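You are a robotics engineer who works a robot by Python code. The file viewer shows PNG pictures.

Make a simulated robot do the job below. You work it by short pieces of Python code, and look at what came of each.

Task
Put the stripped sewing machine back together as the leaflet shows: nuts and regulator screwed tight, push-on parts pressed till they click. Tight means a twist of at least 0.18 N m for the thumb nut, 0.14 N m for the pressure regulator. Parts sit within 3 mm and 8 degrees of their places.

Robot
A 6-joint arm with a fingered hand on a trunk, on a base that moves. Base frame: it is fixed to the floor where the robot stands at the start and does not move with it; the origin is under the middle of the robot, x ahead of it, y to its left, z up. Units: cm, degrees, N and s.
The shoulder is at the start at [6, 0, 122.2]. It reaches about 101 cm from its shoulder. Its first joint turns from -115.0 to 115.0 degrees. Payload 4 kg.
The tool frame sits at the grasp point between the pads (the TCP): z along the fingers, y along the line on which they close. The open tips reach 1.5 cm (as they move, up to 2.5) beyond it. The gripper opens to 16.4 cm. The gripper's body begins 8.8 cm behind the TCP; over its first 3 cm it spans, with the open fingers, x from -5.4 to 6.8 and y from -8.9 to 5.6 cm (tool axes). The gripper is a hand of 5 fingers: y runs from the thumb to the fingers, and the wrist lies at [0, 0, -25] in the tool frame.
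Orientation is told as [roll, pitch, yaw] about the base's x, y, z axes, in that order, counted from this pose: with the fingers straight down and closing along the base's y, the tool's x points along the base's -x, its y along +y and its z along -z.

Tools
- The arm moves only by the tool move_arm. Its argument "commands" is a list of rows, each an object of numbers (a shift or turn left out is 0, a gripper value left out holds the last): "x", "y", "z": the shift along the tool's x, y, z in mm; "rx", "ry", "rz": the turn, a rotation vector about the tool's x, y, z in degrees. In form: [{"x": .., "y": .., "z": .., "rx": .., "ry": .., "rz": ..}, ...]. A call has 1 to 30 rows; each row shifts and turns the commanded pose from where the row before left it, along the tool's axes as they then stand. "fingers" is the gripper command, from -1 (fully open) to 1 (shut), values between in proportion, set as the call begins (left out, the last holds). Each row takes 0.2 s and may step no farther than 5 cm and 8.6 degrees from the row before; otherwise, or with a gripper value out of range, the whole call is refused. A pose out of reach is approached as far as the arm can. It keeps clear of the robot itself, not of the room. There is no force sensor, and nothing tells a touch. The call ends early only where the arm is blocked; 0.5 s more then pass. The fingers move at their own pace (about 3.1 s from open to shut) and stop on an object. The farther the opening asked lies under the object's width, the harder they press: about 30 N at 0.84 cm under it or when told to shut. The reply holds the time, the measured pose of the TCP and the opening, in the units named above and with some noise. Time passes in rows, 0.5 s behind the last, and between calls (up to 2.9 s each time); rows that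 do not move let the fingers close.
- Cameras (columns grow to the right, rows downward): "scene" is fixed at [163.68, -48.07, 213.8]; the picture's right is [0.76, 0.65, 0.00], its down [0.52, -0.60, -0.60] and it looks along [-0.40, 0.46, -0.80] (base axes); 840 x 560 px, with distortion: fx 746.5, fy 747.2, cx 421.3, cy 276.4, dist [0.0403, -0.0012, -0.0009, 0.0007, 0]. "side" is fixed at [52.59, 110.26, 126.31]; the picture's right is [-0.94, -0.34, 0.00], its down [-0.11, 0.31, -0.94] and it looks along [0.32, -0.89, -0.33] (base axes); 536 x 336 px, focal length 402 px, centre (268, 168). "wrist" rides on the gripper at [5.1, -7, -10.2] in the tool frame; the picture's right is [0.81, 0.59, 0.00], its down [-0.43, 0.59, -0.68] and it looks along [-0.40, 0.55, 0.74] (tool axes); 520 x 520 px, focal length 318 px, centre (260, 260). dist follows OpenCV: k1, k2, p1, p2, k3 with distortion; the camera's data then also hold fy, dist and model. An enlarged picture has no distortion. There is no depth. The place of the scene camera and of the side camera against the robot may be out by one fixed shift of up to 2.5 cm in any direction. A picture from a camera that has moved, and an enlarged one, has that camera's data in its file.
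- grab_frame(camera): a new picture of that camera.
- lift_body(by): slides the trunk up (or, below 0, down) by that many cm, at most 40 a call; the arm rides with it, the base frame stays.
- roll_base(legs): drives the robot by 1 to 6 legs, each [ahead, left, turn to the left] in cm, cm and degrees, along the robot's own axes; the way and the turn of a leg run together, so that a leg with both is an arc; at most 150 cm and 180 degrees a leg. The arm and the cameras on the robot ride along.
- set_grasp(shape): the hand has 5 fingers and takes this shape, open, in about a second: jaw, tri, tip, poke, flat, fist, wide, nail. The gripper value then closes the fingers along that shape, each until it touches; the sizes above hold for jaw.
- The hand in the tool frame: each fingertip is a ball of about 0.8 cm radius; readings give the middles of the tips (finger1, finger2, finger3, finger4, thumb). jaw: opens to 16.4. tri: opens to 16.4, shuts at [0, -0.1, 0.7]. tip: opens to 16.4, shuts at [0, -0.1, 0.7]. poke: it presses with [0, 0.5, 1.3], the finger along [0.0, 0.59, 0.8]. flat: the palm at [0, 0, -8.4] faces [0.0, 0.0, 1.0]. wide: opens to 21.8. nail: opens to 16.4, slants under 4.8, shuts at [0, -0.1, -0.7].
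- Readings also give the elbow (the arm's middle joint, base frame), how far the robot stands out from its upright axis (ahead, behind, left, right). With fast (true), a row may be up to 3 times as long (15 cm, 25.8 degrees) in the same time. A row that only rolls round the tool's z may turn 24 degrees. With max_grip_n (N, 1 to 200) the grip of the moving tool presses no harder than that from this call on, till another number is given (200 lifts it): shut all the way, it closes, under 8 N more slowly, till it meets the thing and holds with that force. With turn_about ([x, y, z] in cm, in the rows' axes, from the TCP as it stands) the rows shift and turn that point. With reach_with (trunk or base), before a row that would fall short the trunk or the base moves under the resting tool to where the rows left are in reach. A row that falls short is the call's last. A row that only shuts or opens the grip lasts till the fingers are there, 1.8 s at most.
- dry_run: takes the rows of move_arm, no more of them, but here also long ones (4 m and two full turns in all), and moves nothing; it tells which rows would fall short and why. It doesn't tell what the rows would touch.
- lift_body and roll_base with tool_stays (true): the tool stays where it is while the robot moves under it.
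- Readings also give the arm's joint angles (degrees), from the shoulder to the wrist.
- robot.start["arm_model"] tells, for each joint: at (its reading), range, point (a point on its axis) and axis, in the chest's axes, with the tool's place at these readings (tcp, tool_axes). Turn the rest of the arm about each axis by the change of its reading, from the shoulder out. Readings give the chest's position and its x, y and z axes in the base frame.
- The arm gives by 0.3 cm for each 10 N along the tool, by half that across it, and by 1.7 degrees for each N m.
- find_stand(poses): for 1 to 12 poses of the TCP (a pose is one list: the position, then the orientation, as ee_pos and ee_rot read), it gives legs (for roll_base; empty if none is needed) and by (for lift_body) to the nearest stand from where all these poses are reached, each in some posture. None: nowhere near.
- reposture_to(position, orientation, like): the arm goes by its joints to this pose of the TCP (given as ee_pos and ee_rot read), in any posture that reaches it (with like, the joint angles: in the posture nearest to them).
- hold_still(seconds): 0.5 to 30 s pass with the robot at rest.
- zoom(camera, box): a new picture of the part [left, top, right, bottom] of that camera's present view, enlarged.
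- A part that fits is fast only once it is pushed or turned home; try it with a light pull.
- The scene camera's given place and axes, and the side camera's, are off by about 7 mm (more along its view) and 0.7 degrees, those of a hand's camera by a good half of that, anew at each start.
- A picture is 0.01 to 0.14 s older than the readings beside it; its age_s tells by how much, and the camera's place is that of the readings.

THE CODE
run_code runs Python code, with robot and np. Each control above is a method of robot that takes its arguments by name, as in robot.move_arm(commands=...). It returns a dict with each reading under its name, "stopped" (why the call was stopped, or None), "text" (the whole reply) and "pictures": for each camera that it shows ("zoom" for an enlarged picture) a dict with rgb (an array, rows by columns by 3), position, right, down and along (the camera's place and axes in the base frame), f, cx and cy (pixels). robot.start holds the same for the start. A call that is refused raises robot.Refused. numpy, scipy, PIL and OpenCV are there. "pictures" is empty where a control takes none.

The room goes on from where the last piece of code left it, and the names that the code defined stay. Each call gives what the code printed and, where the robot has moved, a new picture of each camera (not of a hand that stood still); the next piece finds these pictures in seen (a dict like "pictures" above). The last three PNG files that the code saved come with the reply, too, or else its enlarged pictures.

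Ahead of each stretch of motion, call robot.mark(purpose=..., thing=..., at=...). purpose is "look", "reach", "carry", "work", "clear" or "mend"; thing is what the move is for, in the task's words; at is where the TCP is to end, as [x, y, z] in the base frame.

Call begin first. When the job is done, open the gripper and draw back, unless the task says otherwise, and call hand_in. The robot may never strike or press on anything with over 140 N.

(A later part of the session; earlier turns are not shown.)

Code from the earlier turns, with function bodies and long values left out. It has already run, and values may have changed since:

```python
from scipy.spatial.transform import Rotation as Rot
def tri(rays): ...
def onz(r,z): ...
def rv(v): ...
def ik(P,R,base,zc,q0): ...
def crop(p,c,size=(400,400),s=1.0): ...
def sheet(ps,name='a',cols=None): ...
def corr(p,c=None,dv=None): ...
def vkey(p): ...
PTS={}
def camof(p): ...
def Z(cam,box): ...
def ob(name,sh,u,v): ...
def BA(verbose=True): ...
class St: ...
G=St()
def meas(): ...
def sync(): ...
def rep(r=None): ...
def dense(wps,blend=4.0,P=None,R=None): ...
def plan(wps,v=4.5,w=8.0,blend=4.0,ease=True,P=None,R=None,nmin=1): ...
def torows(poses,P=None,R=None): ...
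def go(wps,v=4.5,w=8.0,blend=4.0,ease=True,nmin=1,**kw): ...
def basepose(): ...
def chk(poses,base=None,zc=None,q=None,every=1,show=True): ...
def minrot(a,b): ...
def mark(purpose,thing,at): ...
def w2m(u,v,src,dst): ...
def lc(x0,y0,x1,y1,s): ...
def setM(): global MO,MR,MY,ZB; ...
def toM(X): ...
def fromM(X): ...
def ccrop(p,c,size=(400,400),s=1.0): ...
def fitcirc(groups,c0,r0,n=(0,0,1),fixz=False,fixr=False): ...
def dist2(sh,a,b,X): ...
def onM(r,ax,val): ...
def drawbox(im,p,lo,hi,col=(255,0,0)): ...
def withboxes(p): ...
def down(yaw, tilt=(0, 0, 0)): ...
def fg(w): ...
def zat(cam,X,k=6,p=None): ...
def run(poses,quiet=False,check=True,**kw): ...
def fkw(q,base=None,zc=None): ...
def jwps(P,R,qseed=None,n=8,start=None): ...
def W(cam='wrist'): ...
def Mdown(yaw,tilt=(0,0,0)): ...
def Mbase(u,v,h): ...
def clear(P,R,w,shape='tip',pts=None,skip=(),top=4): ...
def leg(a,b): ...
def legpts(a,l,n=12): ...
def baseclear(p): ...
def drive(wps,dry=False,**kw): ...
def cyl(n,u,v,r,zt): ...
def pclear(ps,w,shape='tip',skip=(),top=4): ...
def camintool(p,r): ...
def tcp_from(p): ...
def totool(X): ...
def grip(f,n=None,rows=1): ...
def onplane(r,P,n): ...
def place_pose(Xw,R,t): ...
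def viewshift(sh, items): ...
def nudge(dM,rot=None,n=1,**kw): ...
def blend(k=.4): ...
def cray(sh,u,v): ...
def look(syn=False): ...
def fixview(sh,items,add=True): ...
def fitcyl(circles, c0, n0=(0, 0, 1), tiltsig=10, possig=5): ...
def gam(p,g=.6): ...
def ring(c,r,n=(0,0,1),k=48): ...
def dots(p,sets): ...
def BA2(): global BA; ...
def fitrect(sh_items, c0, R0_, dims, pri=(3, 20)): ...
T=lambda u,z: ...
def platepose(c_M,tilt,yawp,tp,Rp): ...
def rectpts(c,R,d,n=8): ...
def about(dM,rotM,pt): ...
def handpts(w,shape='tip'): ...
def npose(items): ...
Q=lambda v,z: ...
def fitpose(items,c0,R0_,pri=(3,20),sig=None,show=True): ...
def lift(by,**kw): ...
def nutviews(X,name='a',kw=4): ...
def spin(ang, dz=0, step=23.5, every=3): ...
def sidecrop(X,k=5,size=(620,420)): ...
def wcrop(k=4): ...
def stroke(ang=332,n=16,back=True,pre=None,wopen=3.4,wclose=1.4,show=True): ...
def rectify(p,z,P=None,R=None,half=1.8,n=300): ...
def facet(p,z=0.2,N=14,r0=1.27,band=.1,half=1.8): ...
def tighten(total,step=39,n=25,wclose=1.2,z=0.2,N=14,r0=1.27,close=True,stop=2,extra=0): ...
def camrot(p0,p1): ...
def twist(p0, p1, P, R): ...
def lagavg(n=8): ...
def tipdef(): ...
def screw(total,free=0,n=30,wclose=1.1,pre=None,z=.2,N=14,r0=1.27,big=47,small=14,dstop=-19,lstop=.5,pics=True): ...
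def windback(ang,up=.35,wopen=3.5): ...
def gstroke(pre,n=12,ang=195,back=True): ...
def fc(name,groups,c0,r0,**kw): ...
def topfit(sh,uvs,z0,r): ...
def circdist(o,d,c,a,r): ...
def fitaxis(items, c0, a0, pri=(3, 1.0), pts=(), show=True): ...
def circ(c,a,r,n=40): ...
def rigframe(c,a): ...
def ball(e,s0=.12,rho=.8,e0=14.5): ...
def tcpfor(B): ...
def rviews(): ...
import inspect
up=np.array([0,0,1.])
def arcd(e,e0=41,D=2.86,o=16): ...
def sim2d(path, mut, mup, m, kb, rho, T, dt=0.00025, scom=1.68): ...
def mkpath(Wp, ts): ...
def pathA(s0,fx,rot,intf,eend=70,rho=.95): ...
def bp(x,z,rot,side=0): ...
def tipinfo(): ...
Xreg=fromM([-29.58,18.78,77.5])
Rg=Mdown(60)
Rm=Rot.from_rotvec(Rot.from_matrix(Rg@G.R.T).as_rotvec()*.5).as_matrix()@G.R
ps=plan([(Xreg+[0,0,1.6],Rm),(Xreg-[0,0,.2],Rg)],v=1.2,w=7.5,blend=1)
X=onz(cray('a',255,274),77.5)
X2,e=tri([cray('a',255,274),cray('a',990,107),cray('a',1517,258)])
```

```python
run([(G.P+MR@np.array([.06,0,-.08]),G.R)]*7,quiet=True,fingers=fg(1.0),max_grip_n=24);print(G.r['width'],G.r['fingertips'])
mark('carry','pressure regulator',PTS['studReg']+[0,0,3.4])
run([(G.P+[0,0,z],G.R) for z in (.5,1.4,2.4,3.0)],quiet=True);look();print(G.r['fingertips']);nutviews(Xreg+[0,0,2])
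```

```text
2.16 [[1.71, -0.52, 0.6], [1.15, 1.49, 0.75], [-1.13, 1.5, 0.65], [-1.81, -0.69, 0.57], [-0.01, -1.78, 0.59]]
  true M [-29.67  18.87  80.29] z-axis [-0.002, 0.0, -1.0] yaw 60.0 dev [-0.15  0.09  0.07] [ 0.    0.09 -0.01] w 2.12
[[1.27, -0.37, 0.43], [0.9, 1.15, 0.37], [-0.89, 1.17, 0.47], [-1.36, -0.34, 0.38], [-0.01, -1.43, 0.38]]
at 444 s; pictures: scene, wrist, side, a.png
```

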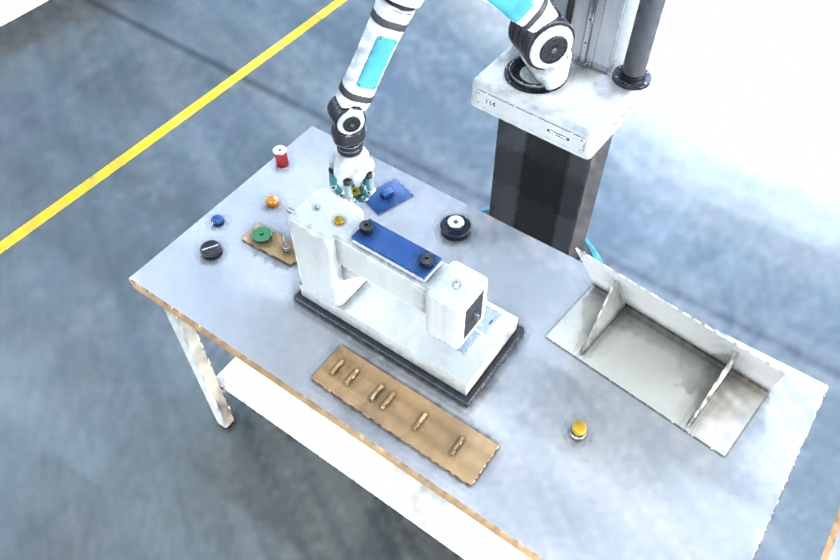

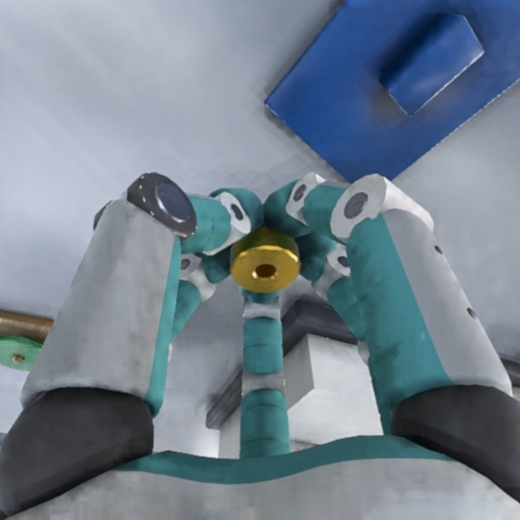

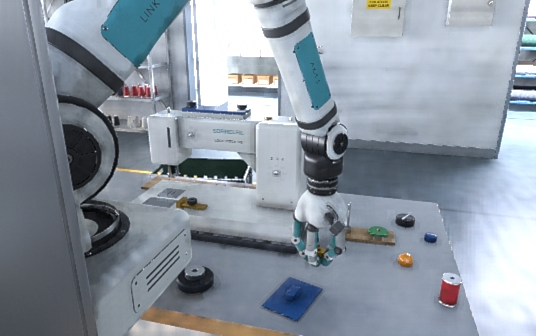

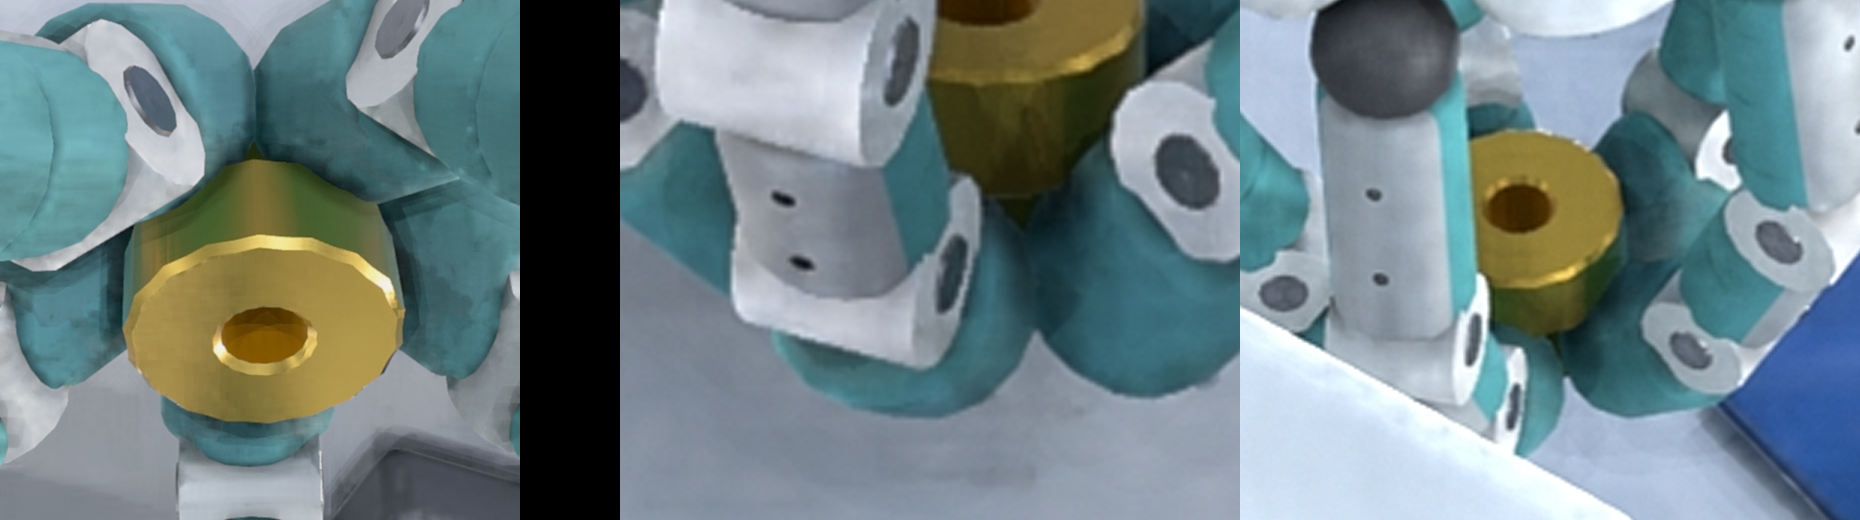

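```python
look();Xh=G.aP+[0,0,.5];nutviews(Xh)
```

```text
true M [-29.67  18.87  80.29] z-axis [-0.002, 0.0, -1.0] yaw 60.0 dev [-0.15  0.09  0.07] [ 0.    0.09 -0.01] w 2.12
at 444 s; pictures: a.png
```

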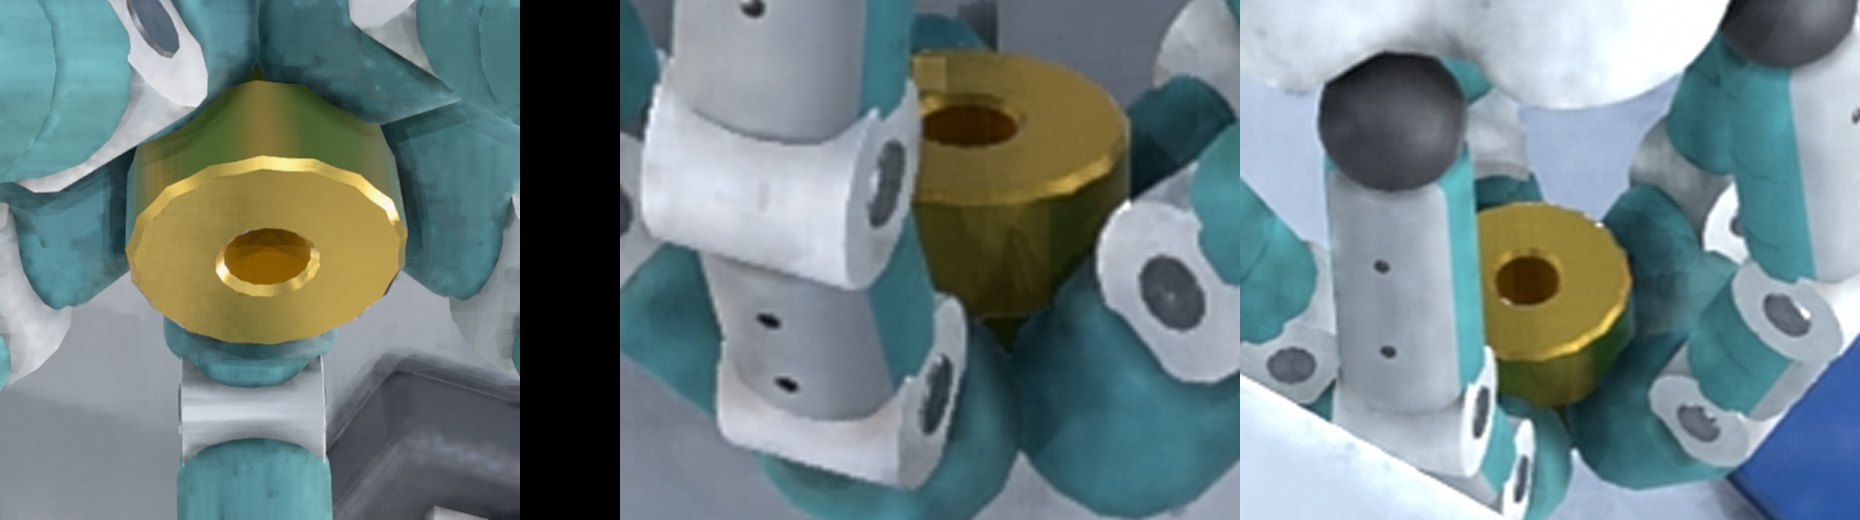

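```python
c,a=fitaxis([('a',[(135,250),(150,205),(205,176),(265,168),(325,178),(378,207),(398,250),(385,292),(335,330),(265,343),(200,330),(150,295)],0,1.31),
   ('a',[(950,50),(1030,54),(1090,80),(1120,125),(1095,170),(1030,190),(950,190)],0,1.31),('a',[(1525,205),(1590,216),(1622,260),(1615,312),(1575,345),(1520,352),(1490,212)],0,1.31)],
   G.aP+[0,0,1],up,pri=(3,.3),pts=[('a',(267,260),0),('a',(968,120),0),('a',(1527,278),0)])
print('tool',((c-G.aP)@G.aR).round(2),(a@G.aR).round(3))
cw,aw=fitaxis([('a',[(135,250),(150,205),(205,176),(265,168),(325,178),(378,207),(398,250),(385,292),(335,330),(265,343),(200,330),(150,295)],0,1.31)],G.aP+[0,0,1],up,pri=(3,.3),pts=[('a',(267,260),0)])
print('wrist only tool',((cw-G.aP)@G.aR).round(2),(aw@G.aR).round(3))
S=[circ(c,a,1.33),circ(c-1.15*a,a,1.4),circ(c-2.75*a,a,.97),[G.aP+G.aR@t for t in np.array(G.r['fingertips'])]]
sheet([dots(crop(zat('side',Xh,6),Xh-[0,0,1],(800,620),3.5),S),dots(crop(zat('scene',Xh,6),Xh,(620,620),3),S)],'b')
```

```text
axis c [-29.52  18.74  81.58] dir [-0.004, -0.076, 0.997] azim -92.8 elev 85.7 res 0.102
tool [-0.03  0.19 -1.28] [-0.07  0.03 -1.  ]
  axis c [-29.54  18.72  81.62] dir [-0.004, -0.072, 0.997] azim -92.9 elev 85.9 res 0.035
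wrist only tool [-0.06  0.18 -1.33] [-0.07  0.03 -1.  ]
at 444 s; pictures: b.png
```

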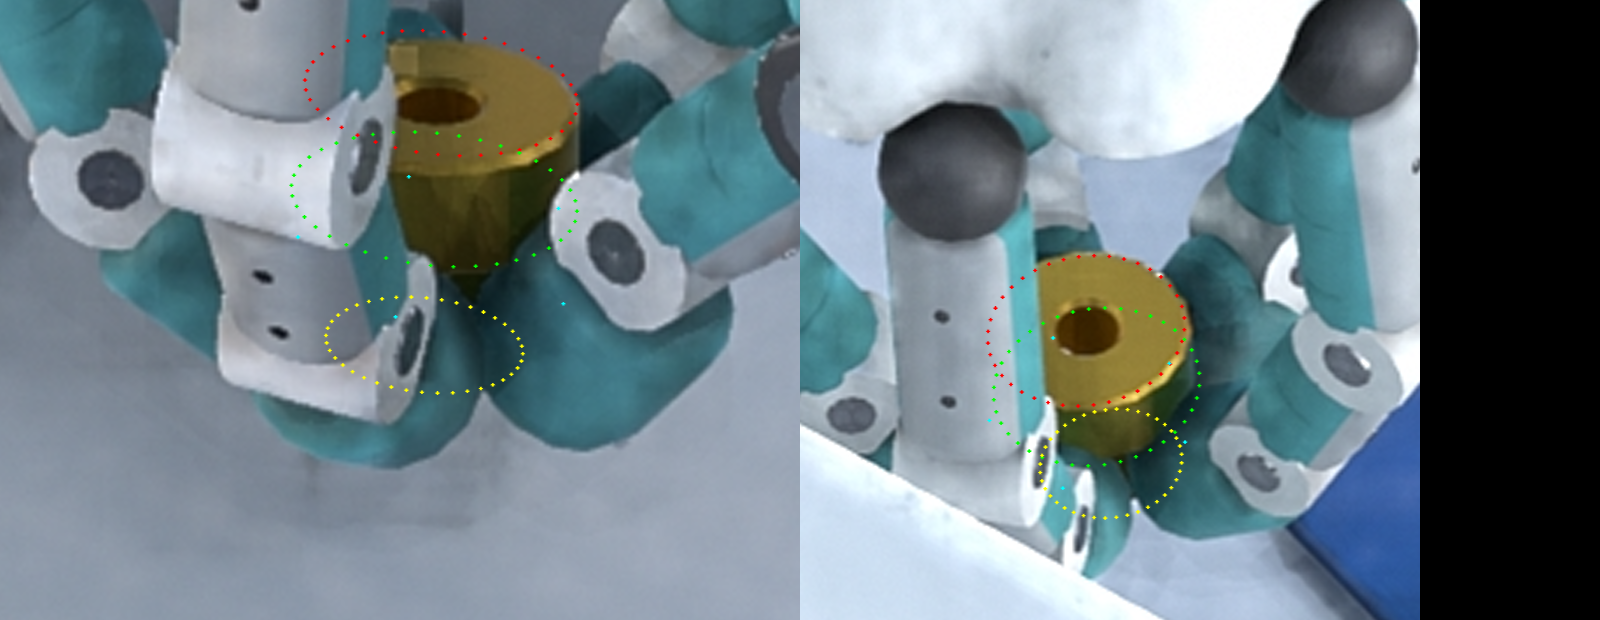

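```python
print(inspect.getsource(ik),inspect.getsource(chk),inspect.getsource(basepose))
regT=(c-2.75*a-G.aP)@G.aR;regA=a@G.aR;print(regT,regA)
St=PTS['studReg'];print(toM(St))
b,z=basepose()
for dz in (0,5,10,15,20):
    for zz in (105.0,107,111):
        q,e,_=ik(np.r_[St[:2],zz],Mdown(183),b,z+dz,[0,40,0,100,0,70,-160]);print(dz,zz,q.round(0),round(e,2))
```

```text
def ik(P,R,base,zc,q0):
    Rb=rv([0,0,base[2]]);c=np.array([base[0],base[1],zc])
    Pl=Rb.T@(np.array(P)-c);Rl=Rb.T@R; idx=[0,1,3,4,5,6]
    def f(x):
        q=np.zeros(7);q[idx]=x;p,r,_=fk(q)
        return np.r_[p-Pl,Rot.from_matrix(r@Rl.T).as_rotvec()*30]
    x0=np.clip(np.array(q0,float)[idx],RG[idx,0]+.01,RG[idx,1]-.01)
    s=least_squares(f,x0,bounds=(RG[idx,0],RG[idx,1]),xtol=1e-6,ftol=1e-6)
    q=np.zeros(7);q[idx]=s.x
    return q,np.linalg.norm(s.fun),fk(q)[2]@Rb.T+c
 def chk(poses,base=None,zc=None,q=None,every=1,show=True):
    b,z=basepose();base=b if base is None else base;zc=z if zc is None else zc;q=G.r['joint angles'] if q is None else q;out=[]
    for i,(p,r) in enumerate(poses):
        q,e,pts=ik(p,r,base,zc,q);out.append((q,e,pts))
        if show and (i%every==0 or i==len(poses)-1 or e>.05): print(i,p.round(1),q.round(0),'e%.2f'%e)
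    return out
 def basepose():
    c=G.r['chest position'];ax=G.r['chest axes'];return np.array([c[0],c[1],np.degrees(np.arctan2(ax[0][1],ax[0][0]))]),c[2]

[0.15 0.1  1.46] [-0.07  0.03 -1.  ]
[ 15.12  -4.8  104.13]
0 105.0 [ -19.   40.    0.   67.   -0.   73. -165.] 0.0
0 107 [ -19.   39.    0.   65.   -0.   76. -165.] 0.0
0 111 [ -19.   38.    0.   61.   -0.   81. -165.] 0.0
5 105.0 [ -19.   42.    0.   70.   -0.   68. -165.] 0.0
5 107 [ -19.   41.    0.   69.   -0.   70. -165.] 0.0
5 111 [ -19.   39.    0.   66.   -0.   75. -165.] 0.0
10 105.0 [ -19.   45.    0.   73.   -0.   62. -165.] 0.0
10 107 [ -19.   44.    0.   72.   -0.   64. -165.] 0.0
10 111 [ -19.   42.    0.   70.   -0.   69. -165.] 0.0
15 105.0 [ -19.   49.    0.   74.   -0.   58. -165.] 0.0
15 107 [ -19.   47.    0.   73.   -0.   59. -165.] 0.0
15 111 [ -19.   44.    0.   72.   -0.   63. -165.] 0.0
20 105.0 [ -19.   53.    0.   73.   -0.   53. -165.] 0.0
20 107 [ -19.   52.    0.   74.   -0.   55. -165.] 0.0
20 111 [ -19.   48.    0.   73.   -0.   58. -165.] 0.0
at 444 s; pictures: none, as the robot has not moved
```

```python
blend(.5)
R1=Mdown(183);Ph=np.r_[(St-R1@regT)[:2],109.3]
wps=[(fromM([-27,18,90]),Mdown(80)),(fromM([-12,14,103]),Mdown(120)),(fromM([9,7,109]),Mdown(165)),(Ph,R1)]
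ps=plan(wps,v=3.2,w=7.5,blend=6);print(pclear(ps,1.2,'jaw'))
mark('carry','pressure regulator',Ph-[0,0,4.3])
run(ps,quiet=True);look();print(G.r['fingertips'],G.r['joint angles']);nutviews(St+[0,0,1.5],kw=3)
```

```text
22 rows, ikerr 0.00 q end [ -19.   39.    0.   63.   -0.   79. -165.] min [ -19.    8.    0.   63.   -0.   29. -165.] max [ 31.  39.   0. 120.  -0.  79. -96.] [(2.43, 'fplate', 'f1', 0), (2.46, 'nut2', 'f1', 19), (2.59, 'fplate', 'thumb', 0), (2.73, 'fplate', 'f2', 0)]
2.43
  true M [ 15.29  -4.92 109.42] z-axis [-0.001, 0.0, -1.0] yaw -177.0 dev [ 0.01 -0.03  0.12] [0.01 0.04 0.05] w 2.08
[[1.27, -0.37, 0.43], [0.82, 1.23, 0.49], [-0.89, 1.17, 0.47], [-1.33, -0.39, 0.36], [-0.01, -1.43, 0.38]] [-19.1, 38.2, 0.0, 62.5, 0.1, 79.2, -165.7]
at 449 s; pictures: scene, wrist, side, a.png
```

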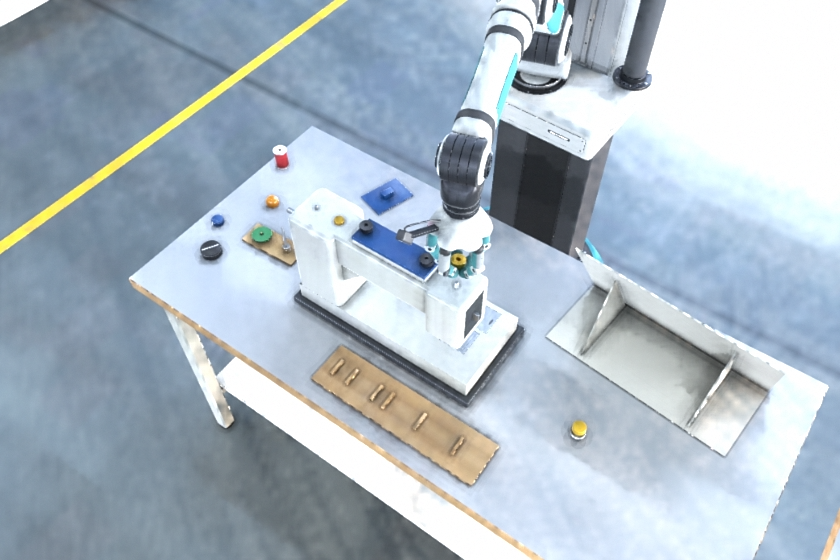

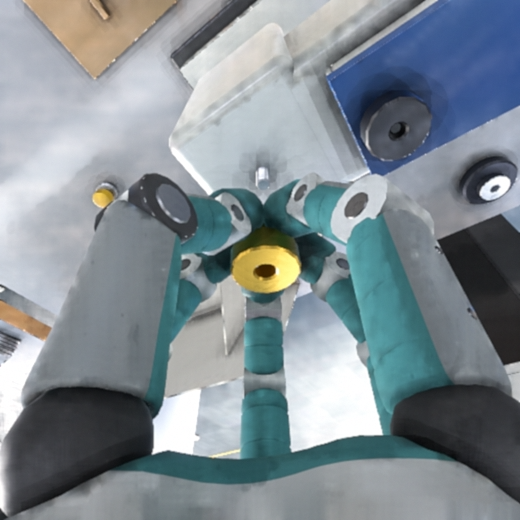

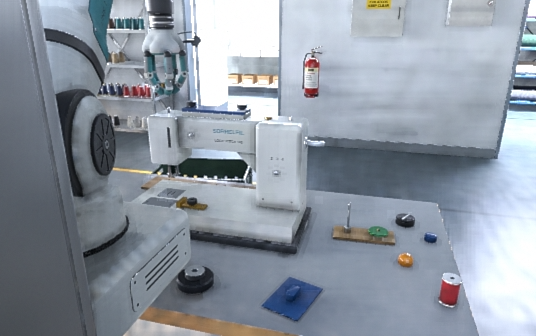

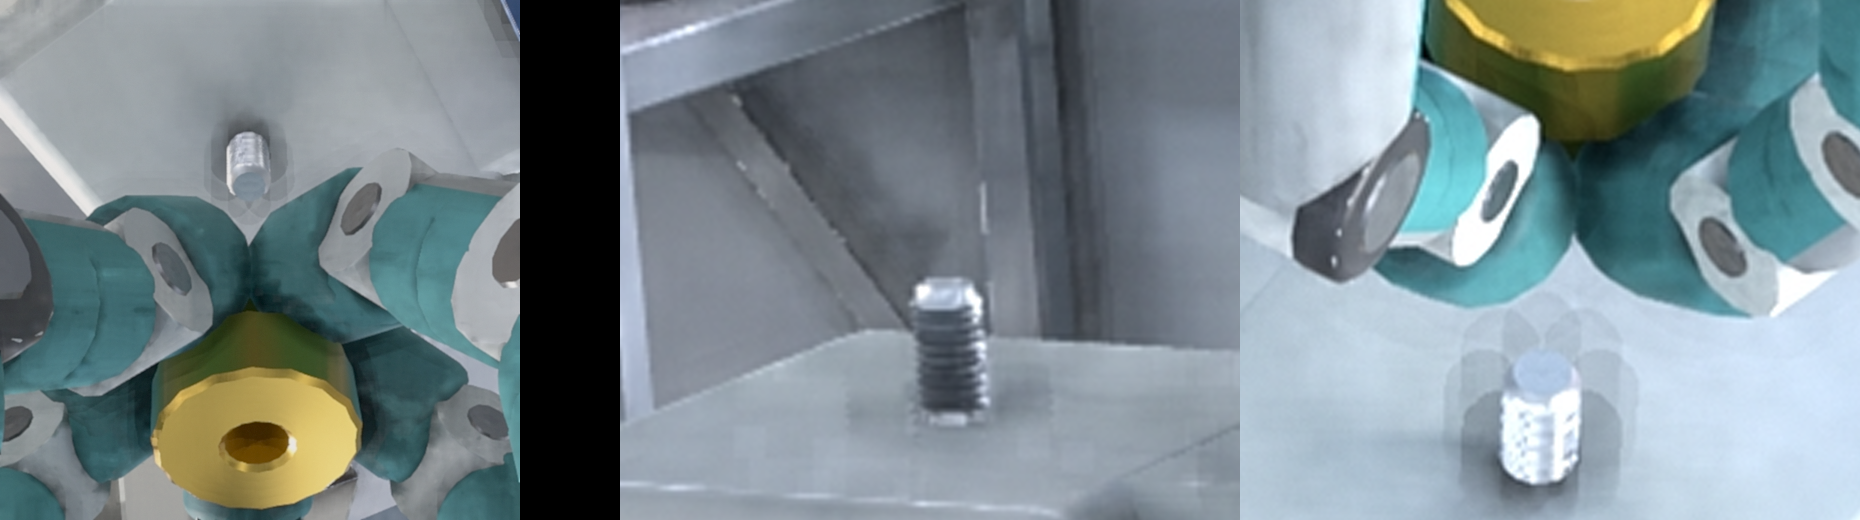

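```python
Xm=St+[0,0,3.3]
sheet([gam(zat('wrist',St+[0,0,2],3,G.w),.9),crop(zat('side',Xm,6),Xm,(620,700),2.4),crop(zat('scene',Xm,6),Xm,(700,700),2.4)],'a')
```

```text
at 449 s; pictures: none, as the robot has not moved
```

```python
sheet([gam(zat('wrist',St+[0,0,2],3,G.w),.9),crop(zat('side',Xm,6),Xm+[0,0,.8],(620,700),2.7),crop(zat('scene',Xm,6),Xm+[0,0,.8],(620,700),2.4)],'a')
```

```text
at 449 s; pictures: a.png
```

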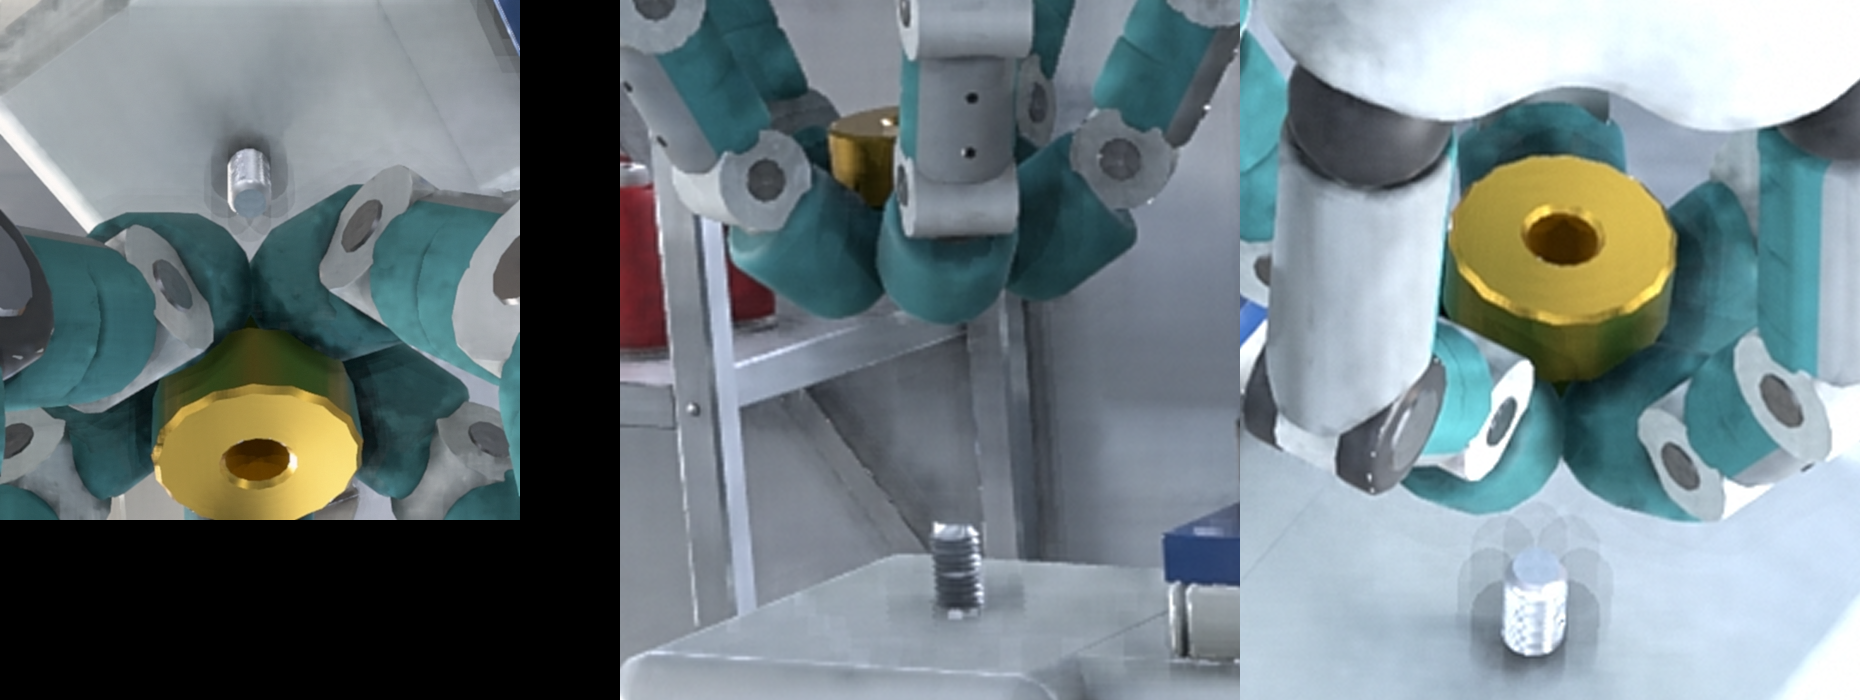

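```python
Xs,e=tri([cray('a',250,203),cray('a',955,526),cray('a',1538,567)]);print('stud',toM(Xs),e,toM(onz(cray('a',250,203),104.13)),toM(onz(cray('a',1538,567),104.13)))
c,a=fitaxis([('a',[(159,455),(172,420),(210,398),(255,392),(300,399),(340,425),(355,462),(345,492),(310,516),(200,510),(170,488)],0,1.31),
   ('a',[(1565,157),(1620,172),(1660,210),(1668,260),(1640,298),(1575,314),(1510,303),(1466,270),(1456,225),(1490,175)],0,1.31),('a',[(833,122),(850,112),(880,108),(850,133),(890,138)],0,1.31)],
   G.aP+[0,0,1.3],up,pri=(3,.3),pts=[('a',(258,464),0),('a',(1563,235),0)])
print('tool',((c-G.aP)@G.aR).round(2),(a@G.aR).round(3),'foot',toM(c-2.75*a),'err',toM(Xs)-toM(c-2.75*a))
```

```text
stud [ 15.2   -4.83 104.17] [0.06 0.05 0.04] [ 15.28  -4.81 104.13] [ 15.14  -4.78 104.13]
  axis c [ 15.25  -4.81 110.83] dir [0.042, 0.076, 0.996] azim 60.9 elev 85.0 res 0.092
tool [ 0.03  0.11 -1.41] [-0.05  0.07 -1.  ] foot [ 15.14  -5.02 108.09] err [ 0.06  0.18 -3.92]
at 449 s; pictures: none, as the robot has not moved
```

```python
P0=G.P+MR@np.array([.02,.13,0]);d0=((c-G.aP)@G.aR)
mark('carry','pressure regulator',P0-[0,0,4.55])
run([(P0-[0,0,z],G.R) for z in (.9,2.1,3.1,3.6,3.9,4.15,4.35,4.5)],quiet=True);look();print(G.r['fingertips'])
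Xm=St+[0,0,1]
def regviews(): sheet([wcrop(4),crop(zat('side',Xm,6),Xm-[0,0,.3],(620,520),3.2),crop(zat('scene',Xm,6),Xm,(620,520),2.6)],'a')
regviews()
```

```text
true M [ 15.15  -4.95 104.81] z-axis [-0.003, 0.002, -1.0] yaw -177.0 dev [-0.15 -0.2   0.01] [0.1  0.16 0.05] w 2.12
[[1.46, -0.4, 0.37], [0.96, 1.19, 0.47], [-0.83, 1.19, 0.52], [-1.33, -0.39, 0.36], [-0.01, -1.43, 0.38]]
at 451 s; pictures: scene, wrist, side, a.png
```

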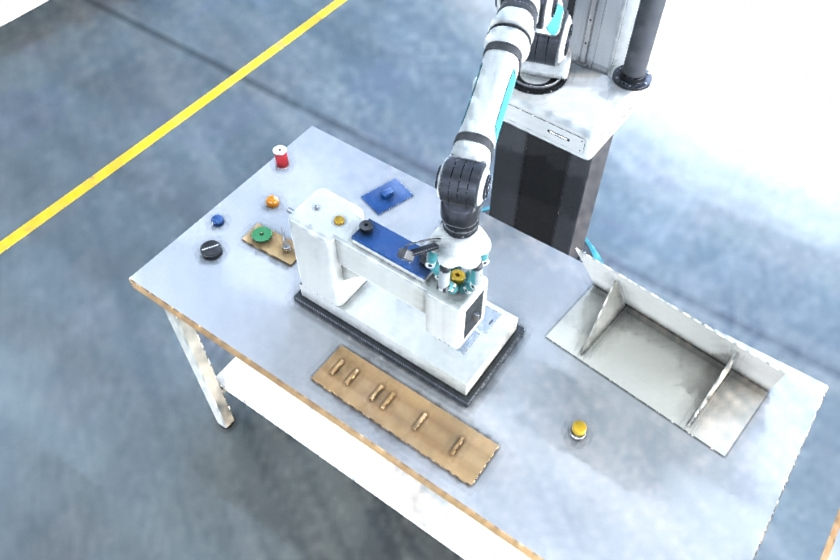

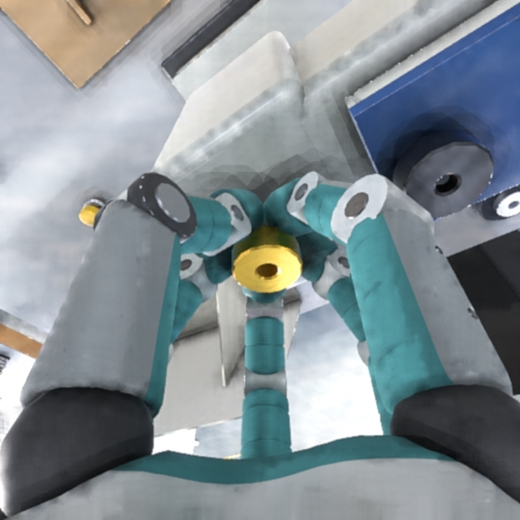

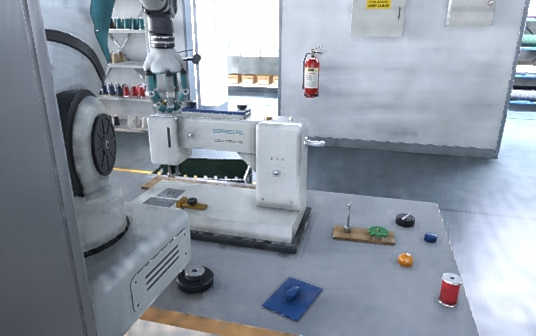

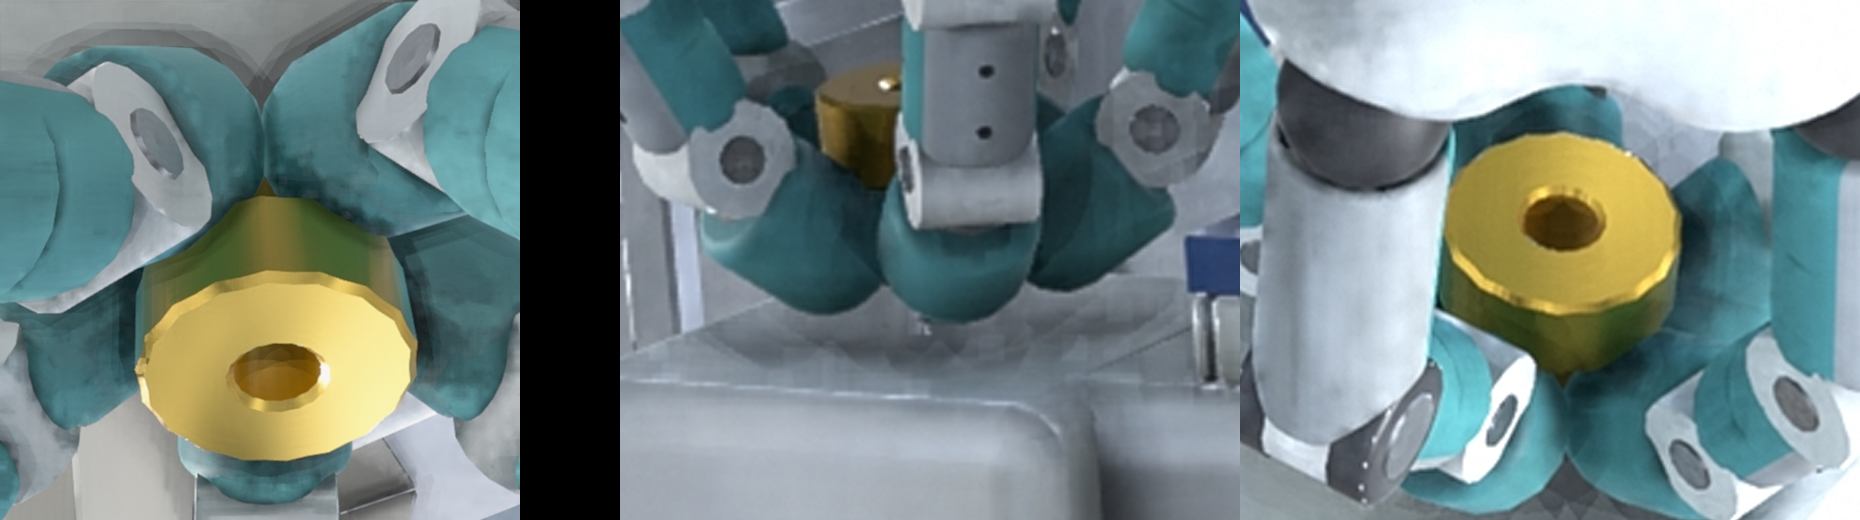

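```python
Pk=G.P.copy()
for zz,w in ((104.55,1.3),(104.55,3.3),(105.8,3.5),(106.0,3.6)):
    print(zz,w,end=' ');pclear([(np.r_[Pk[:2],zz],Mdown(y)) for y in range(183,100,-9)],w,'jaw',skip=('reg',))
```

```text
104.55 1.3 10 rows, ikerr 0.00 q end [-19.  40.   0.  67.  -0.  73. -84.] min [ -19.   40.    0.   67.   -0.   73. -165.] max [-19.  40.   0.  67.  -0.  73. -84.] [(-0.03, 'head', 'f1', 0), (-0.03, 'head', 'f2', 0), (-0.03, 'head', 'f3', 0), (-0.03, 'head', 'f4', 0)]
104.55 3.3 10 rows, ikerr 0.00 q end [-19.  40.   0.  67.  -0.  73. -84.] min [ -19.   40.    0.   67.   -0.   73. -165.] max [-19.  40.   0.  67.  -0.  73. -84.] [(-0.22, 'nut2', 'f1', 2), (-0.15, 'nut2', 'thumb', 9), (-0.03, 'head', 'f1', 0), (-0.03, 'head', 'f2', 0)]
105.8 3.5 10 rows, ikerr 0.00 q end [-19.  40.   0.  66.  -0.  74. -84.] min [ -19.   40.    0.   66.   -0.   74. -165.] max [-19.  40.   0.  66.  -0.  74. -84.] [(0.34, 'nut2', 'f1', 2), (0.42, 'nut2', 'thumb', 9), (1.21, 'tray', 'f1', 2), (1.22, 'head', 'f1', 0)]
106.0 3.6 10 rows, ikerr 0.00 q end [-19.  40.   0.  66.  -0.  75. -84.] min [ -19.   40.    0.   66.   -0.   75. -165.] max [-19.  40.   0.  66.  -0.  75. -84.] [(0.44, 'nut2', 'f1', 2), (0.51, 'nut2', 'thumb', 9), (1.33, 'tray', 'f1', 2), (1.38, 'tray', 'thumb', 9)]
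at 451 s; pictures: none, as the robot has not moved
```

```python
mark('work','pressure regulator',G.P)
G.P=G.P+MR@np.array([.05,-.03,0])
run(spin(332,dz=.17),quiet=True);look();print(G.r['fingertips'],G.r['joint angles']);regviews()
```

```text
true M [ 15.13  -4.78 104.6 ] z-axis [-0.003, -0.003, -1.0] yaw -149.0 dev [-0.21  0.01 -0.03] [-0.19  0.15 -0.05] w 2.05
[[1.47, -0.44, 0.42], [0.88, 1.09, 0.4], [-0.64, 1.09, 0.37], [-1.33, -0.39, 0.36], [0.04, -1.53, 0.33]] [-19.3, 39.1, 0.0, 67.9, -0.1, 72.8, 166.7]
at 455 s; pictures: scene, wrist, side, a.png
```

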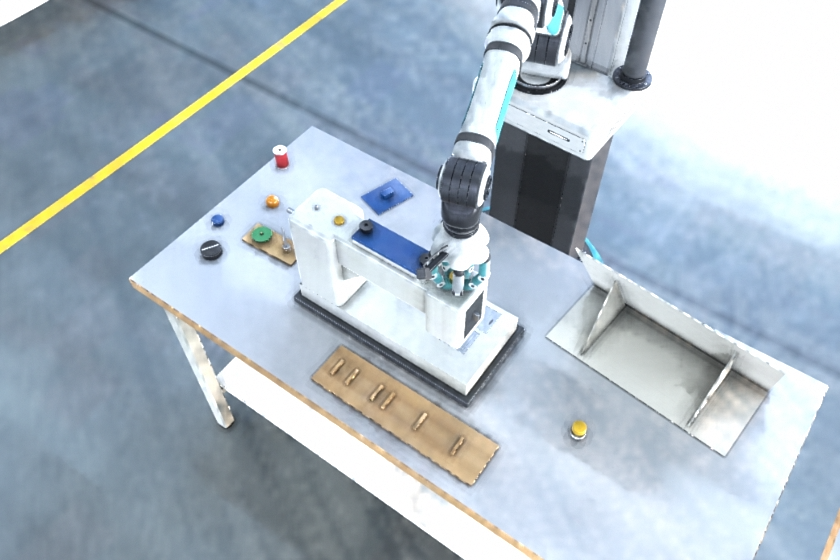

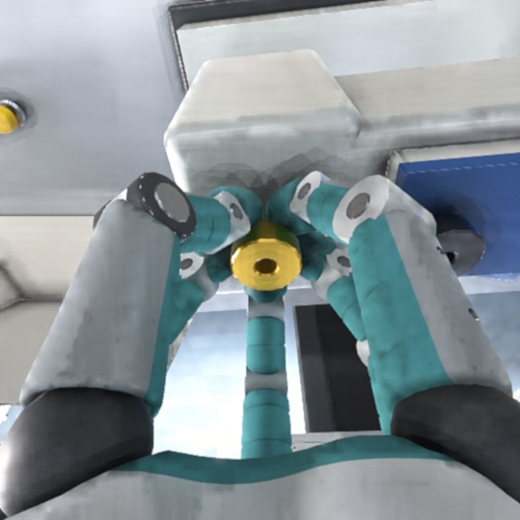

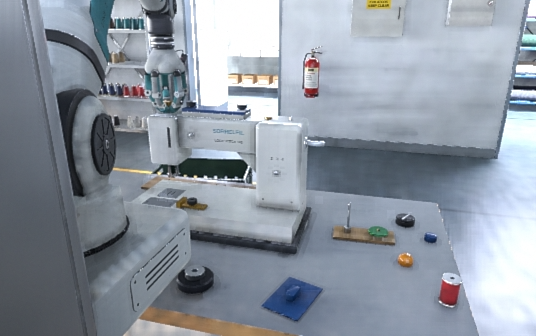

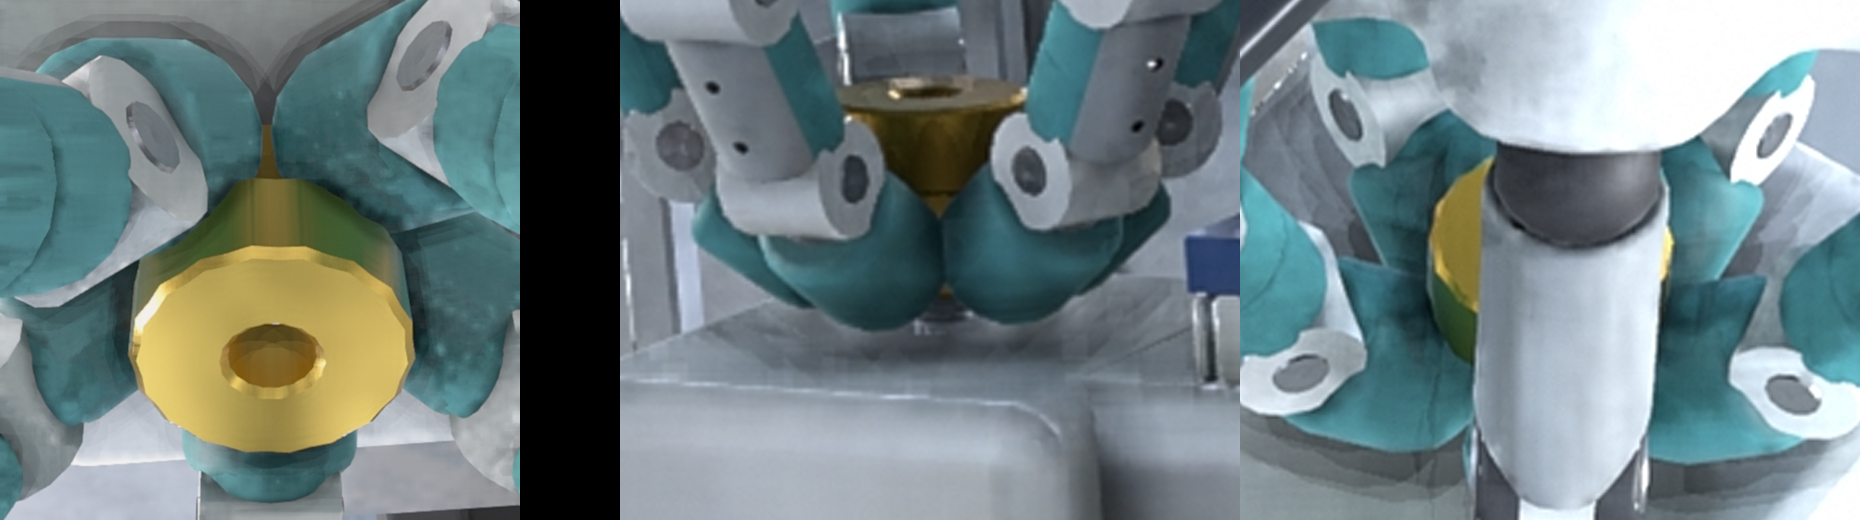

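```python
P,R=G.P.copy(),G.R.copy()
rows=[(P,R),(P,R),(P+[0,0,.7],R@rv([0,0,-4])),(P+[0,0,1.45],R@rv([0,0,-12]))]
G.P,G.R=rows[-1];rows+=spin(-320);G.P,G.R=P,R
run(rows,quiet=True,fingers=fg(3.5));look();print(G.r['fingertips'],G.r['joint angles'],G.r['width']);regviews()
```

```text
true M [ 15.29  -4.88 106.13] z-axis [0.001, -0.0, -1.0] yaw -176.8 dev [-0.06 -0.1   0.05] [-0.03 -0.04  0.2 ] w 3.6
[[2.37, -0.83, 0.71], [1.5, 2.0, 0.61], [-1.53, 1.96, 0.61], [-2.35, -0.78, 0.57], [0.05, -2.47, 0.61]] [-19.2, 38.9, 0.0, 66.2, 0.1, 74.7, -165.8] 3.6
at 461 s; pictures: scene, wrist, side, a.png
```

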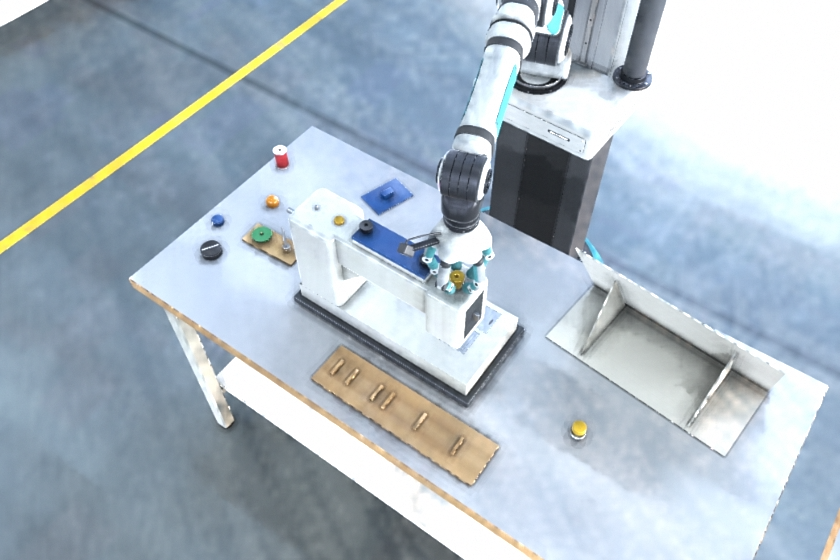

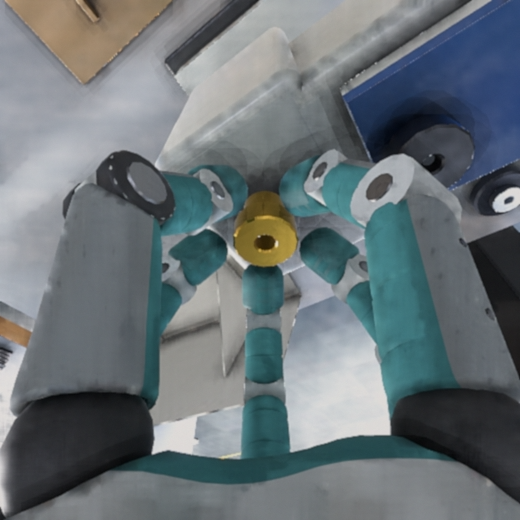

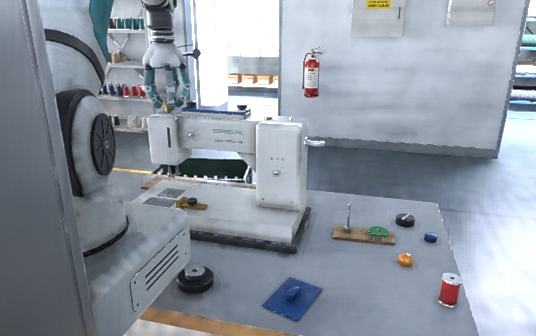

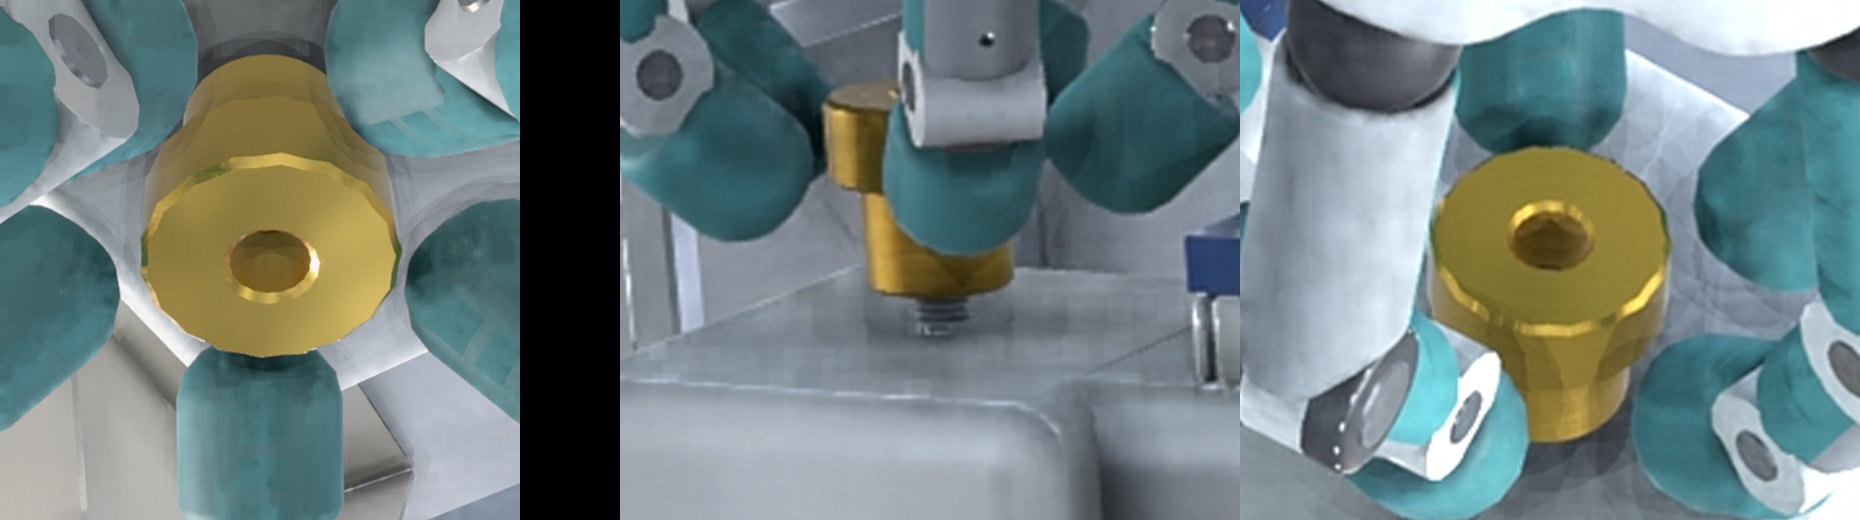

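```python
Xg=np.r_[St[:2],103.3]
def gapv(): return crop(zat('side',Xg,6),Xg,(460,330),6)
g0=gapv()
w=stroke(332,n=14,pre=[-.07,.03,.15],wopen=3.5,wclose=1.6)
sheet([g0,gapv(),w],'a')
```

```text
true M [ 15.14  -4.78 106.13] z-axis [-0.0, -0.001, -1.0] yaw -148.7 dev [-0.14 -0.02 -0.1 ] [-0.06  0.01  0.34] w 2.55
  tips turned [ 0.8 -2.7  1.1  1.2 -0.9] r [2.   1.86 1.85 1.84 1.92] z [0.54 0.61 0.62 0.61 0.53] q7 166.2 465.1
  true M [ 15.09  -4.69 106.38] z-axis [-0.006, 0.001, -1.0] yaw -176.9 dev [-0.19  0.07  0.15] [0.05 0.35 0.09] w 3.54
at 470 s; pictures: scene, wrist, side, a.png
```

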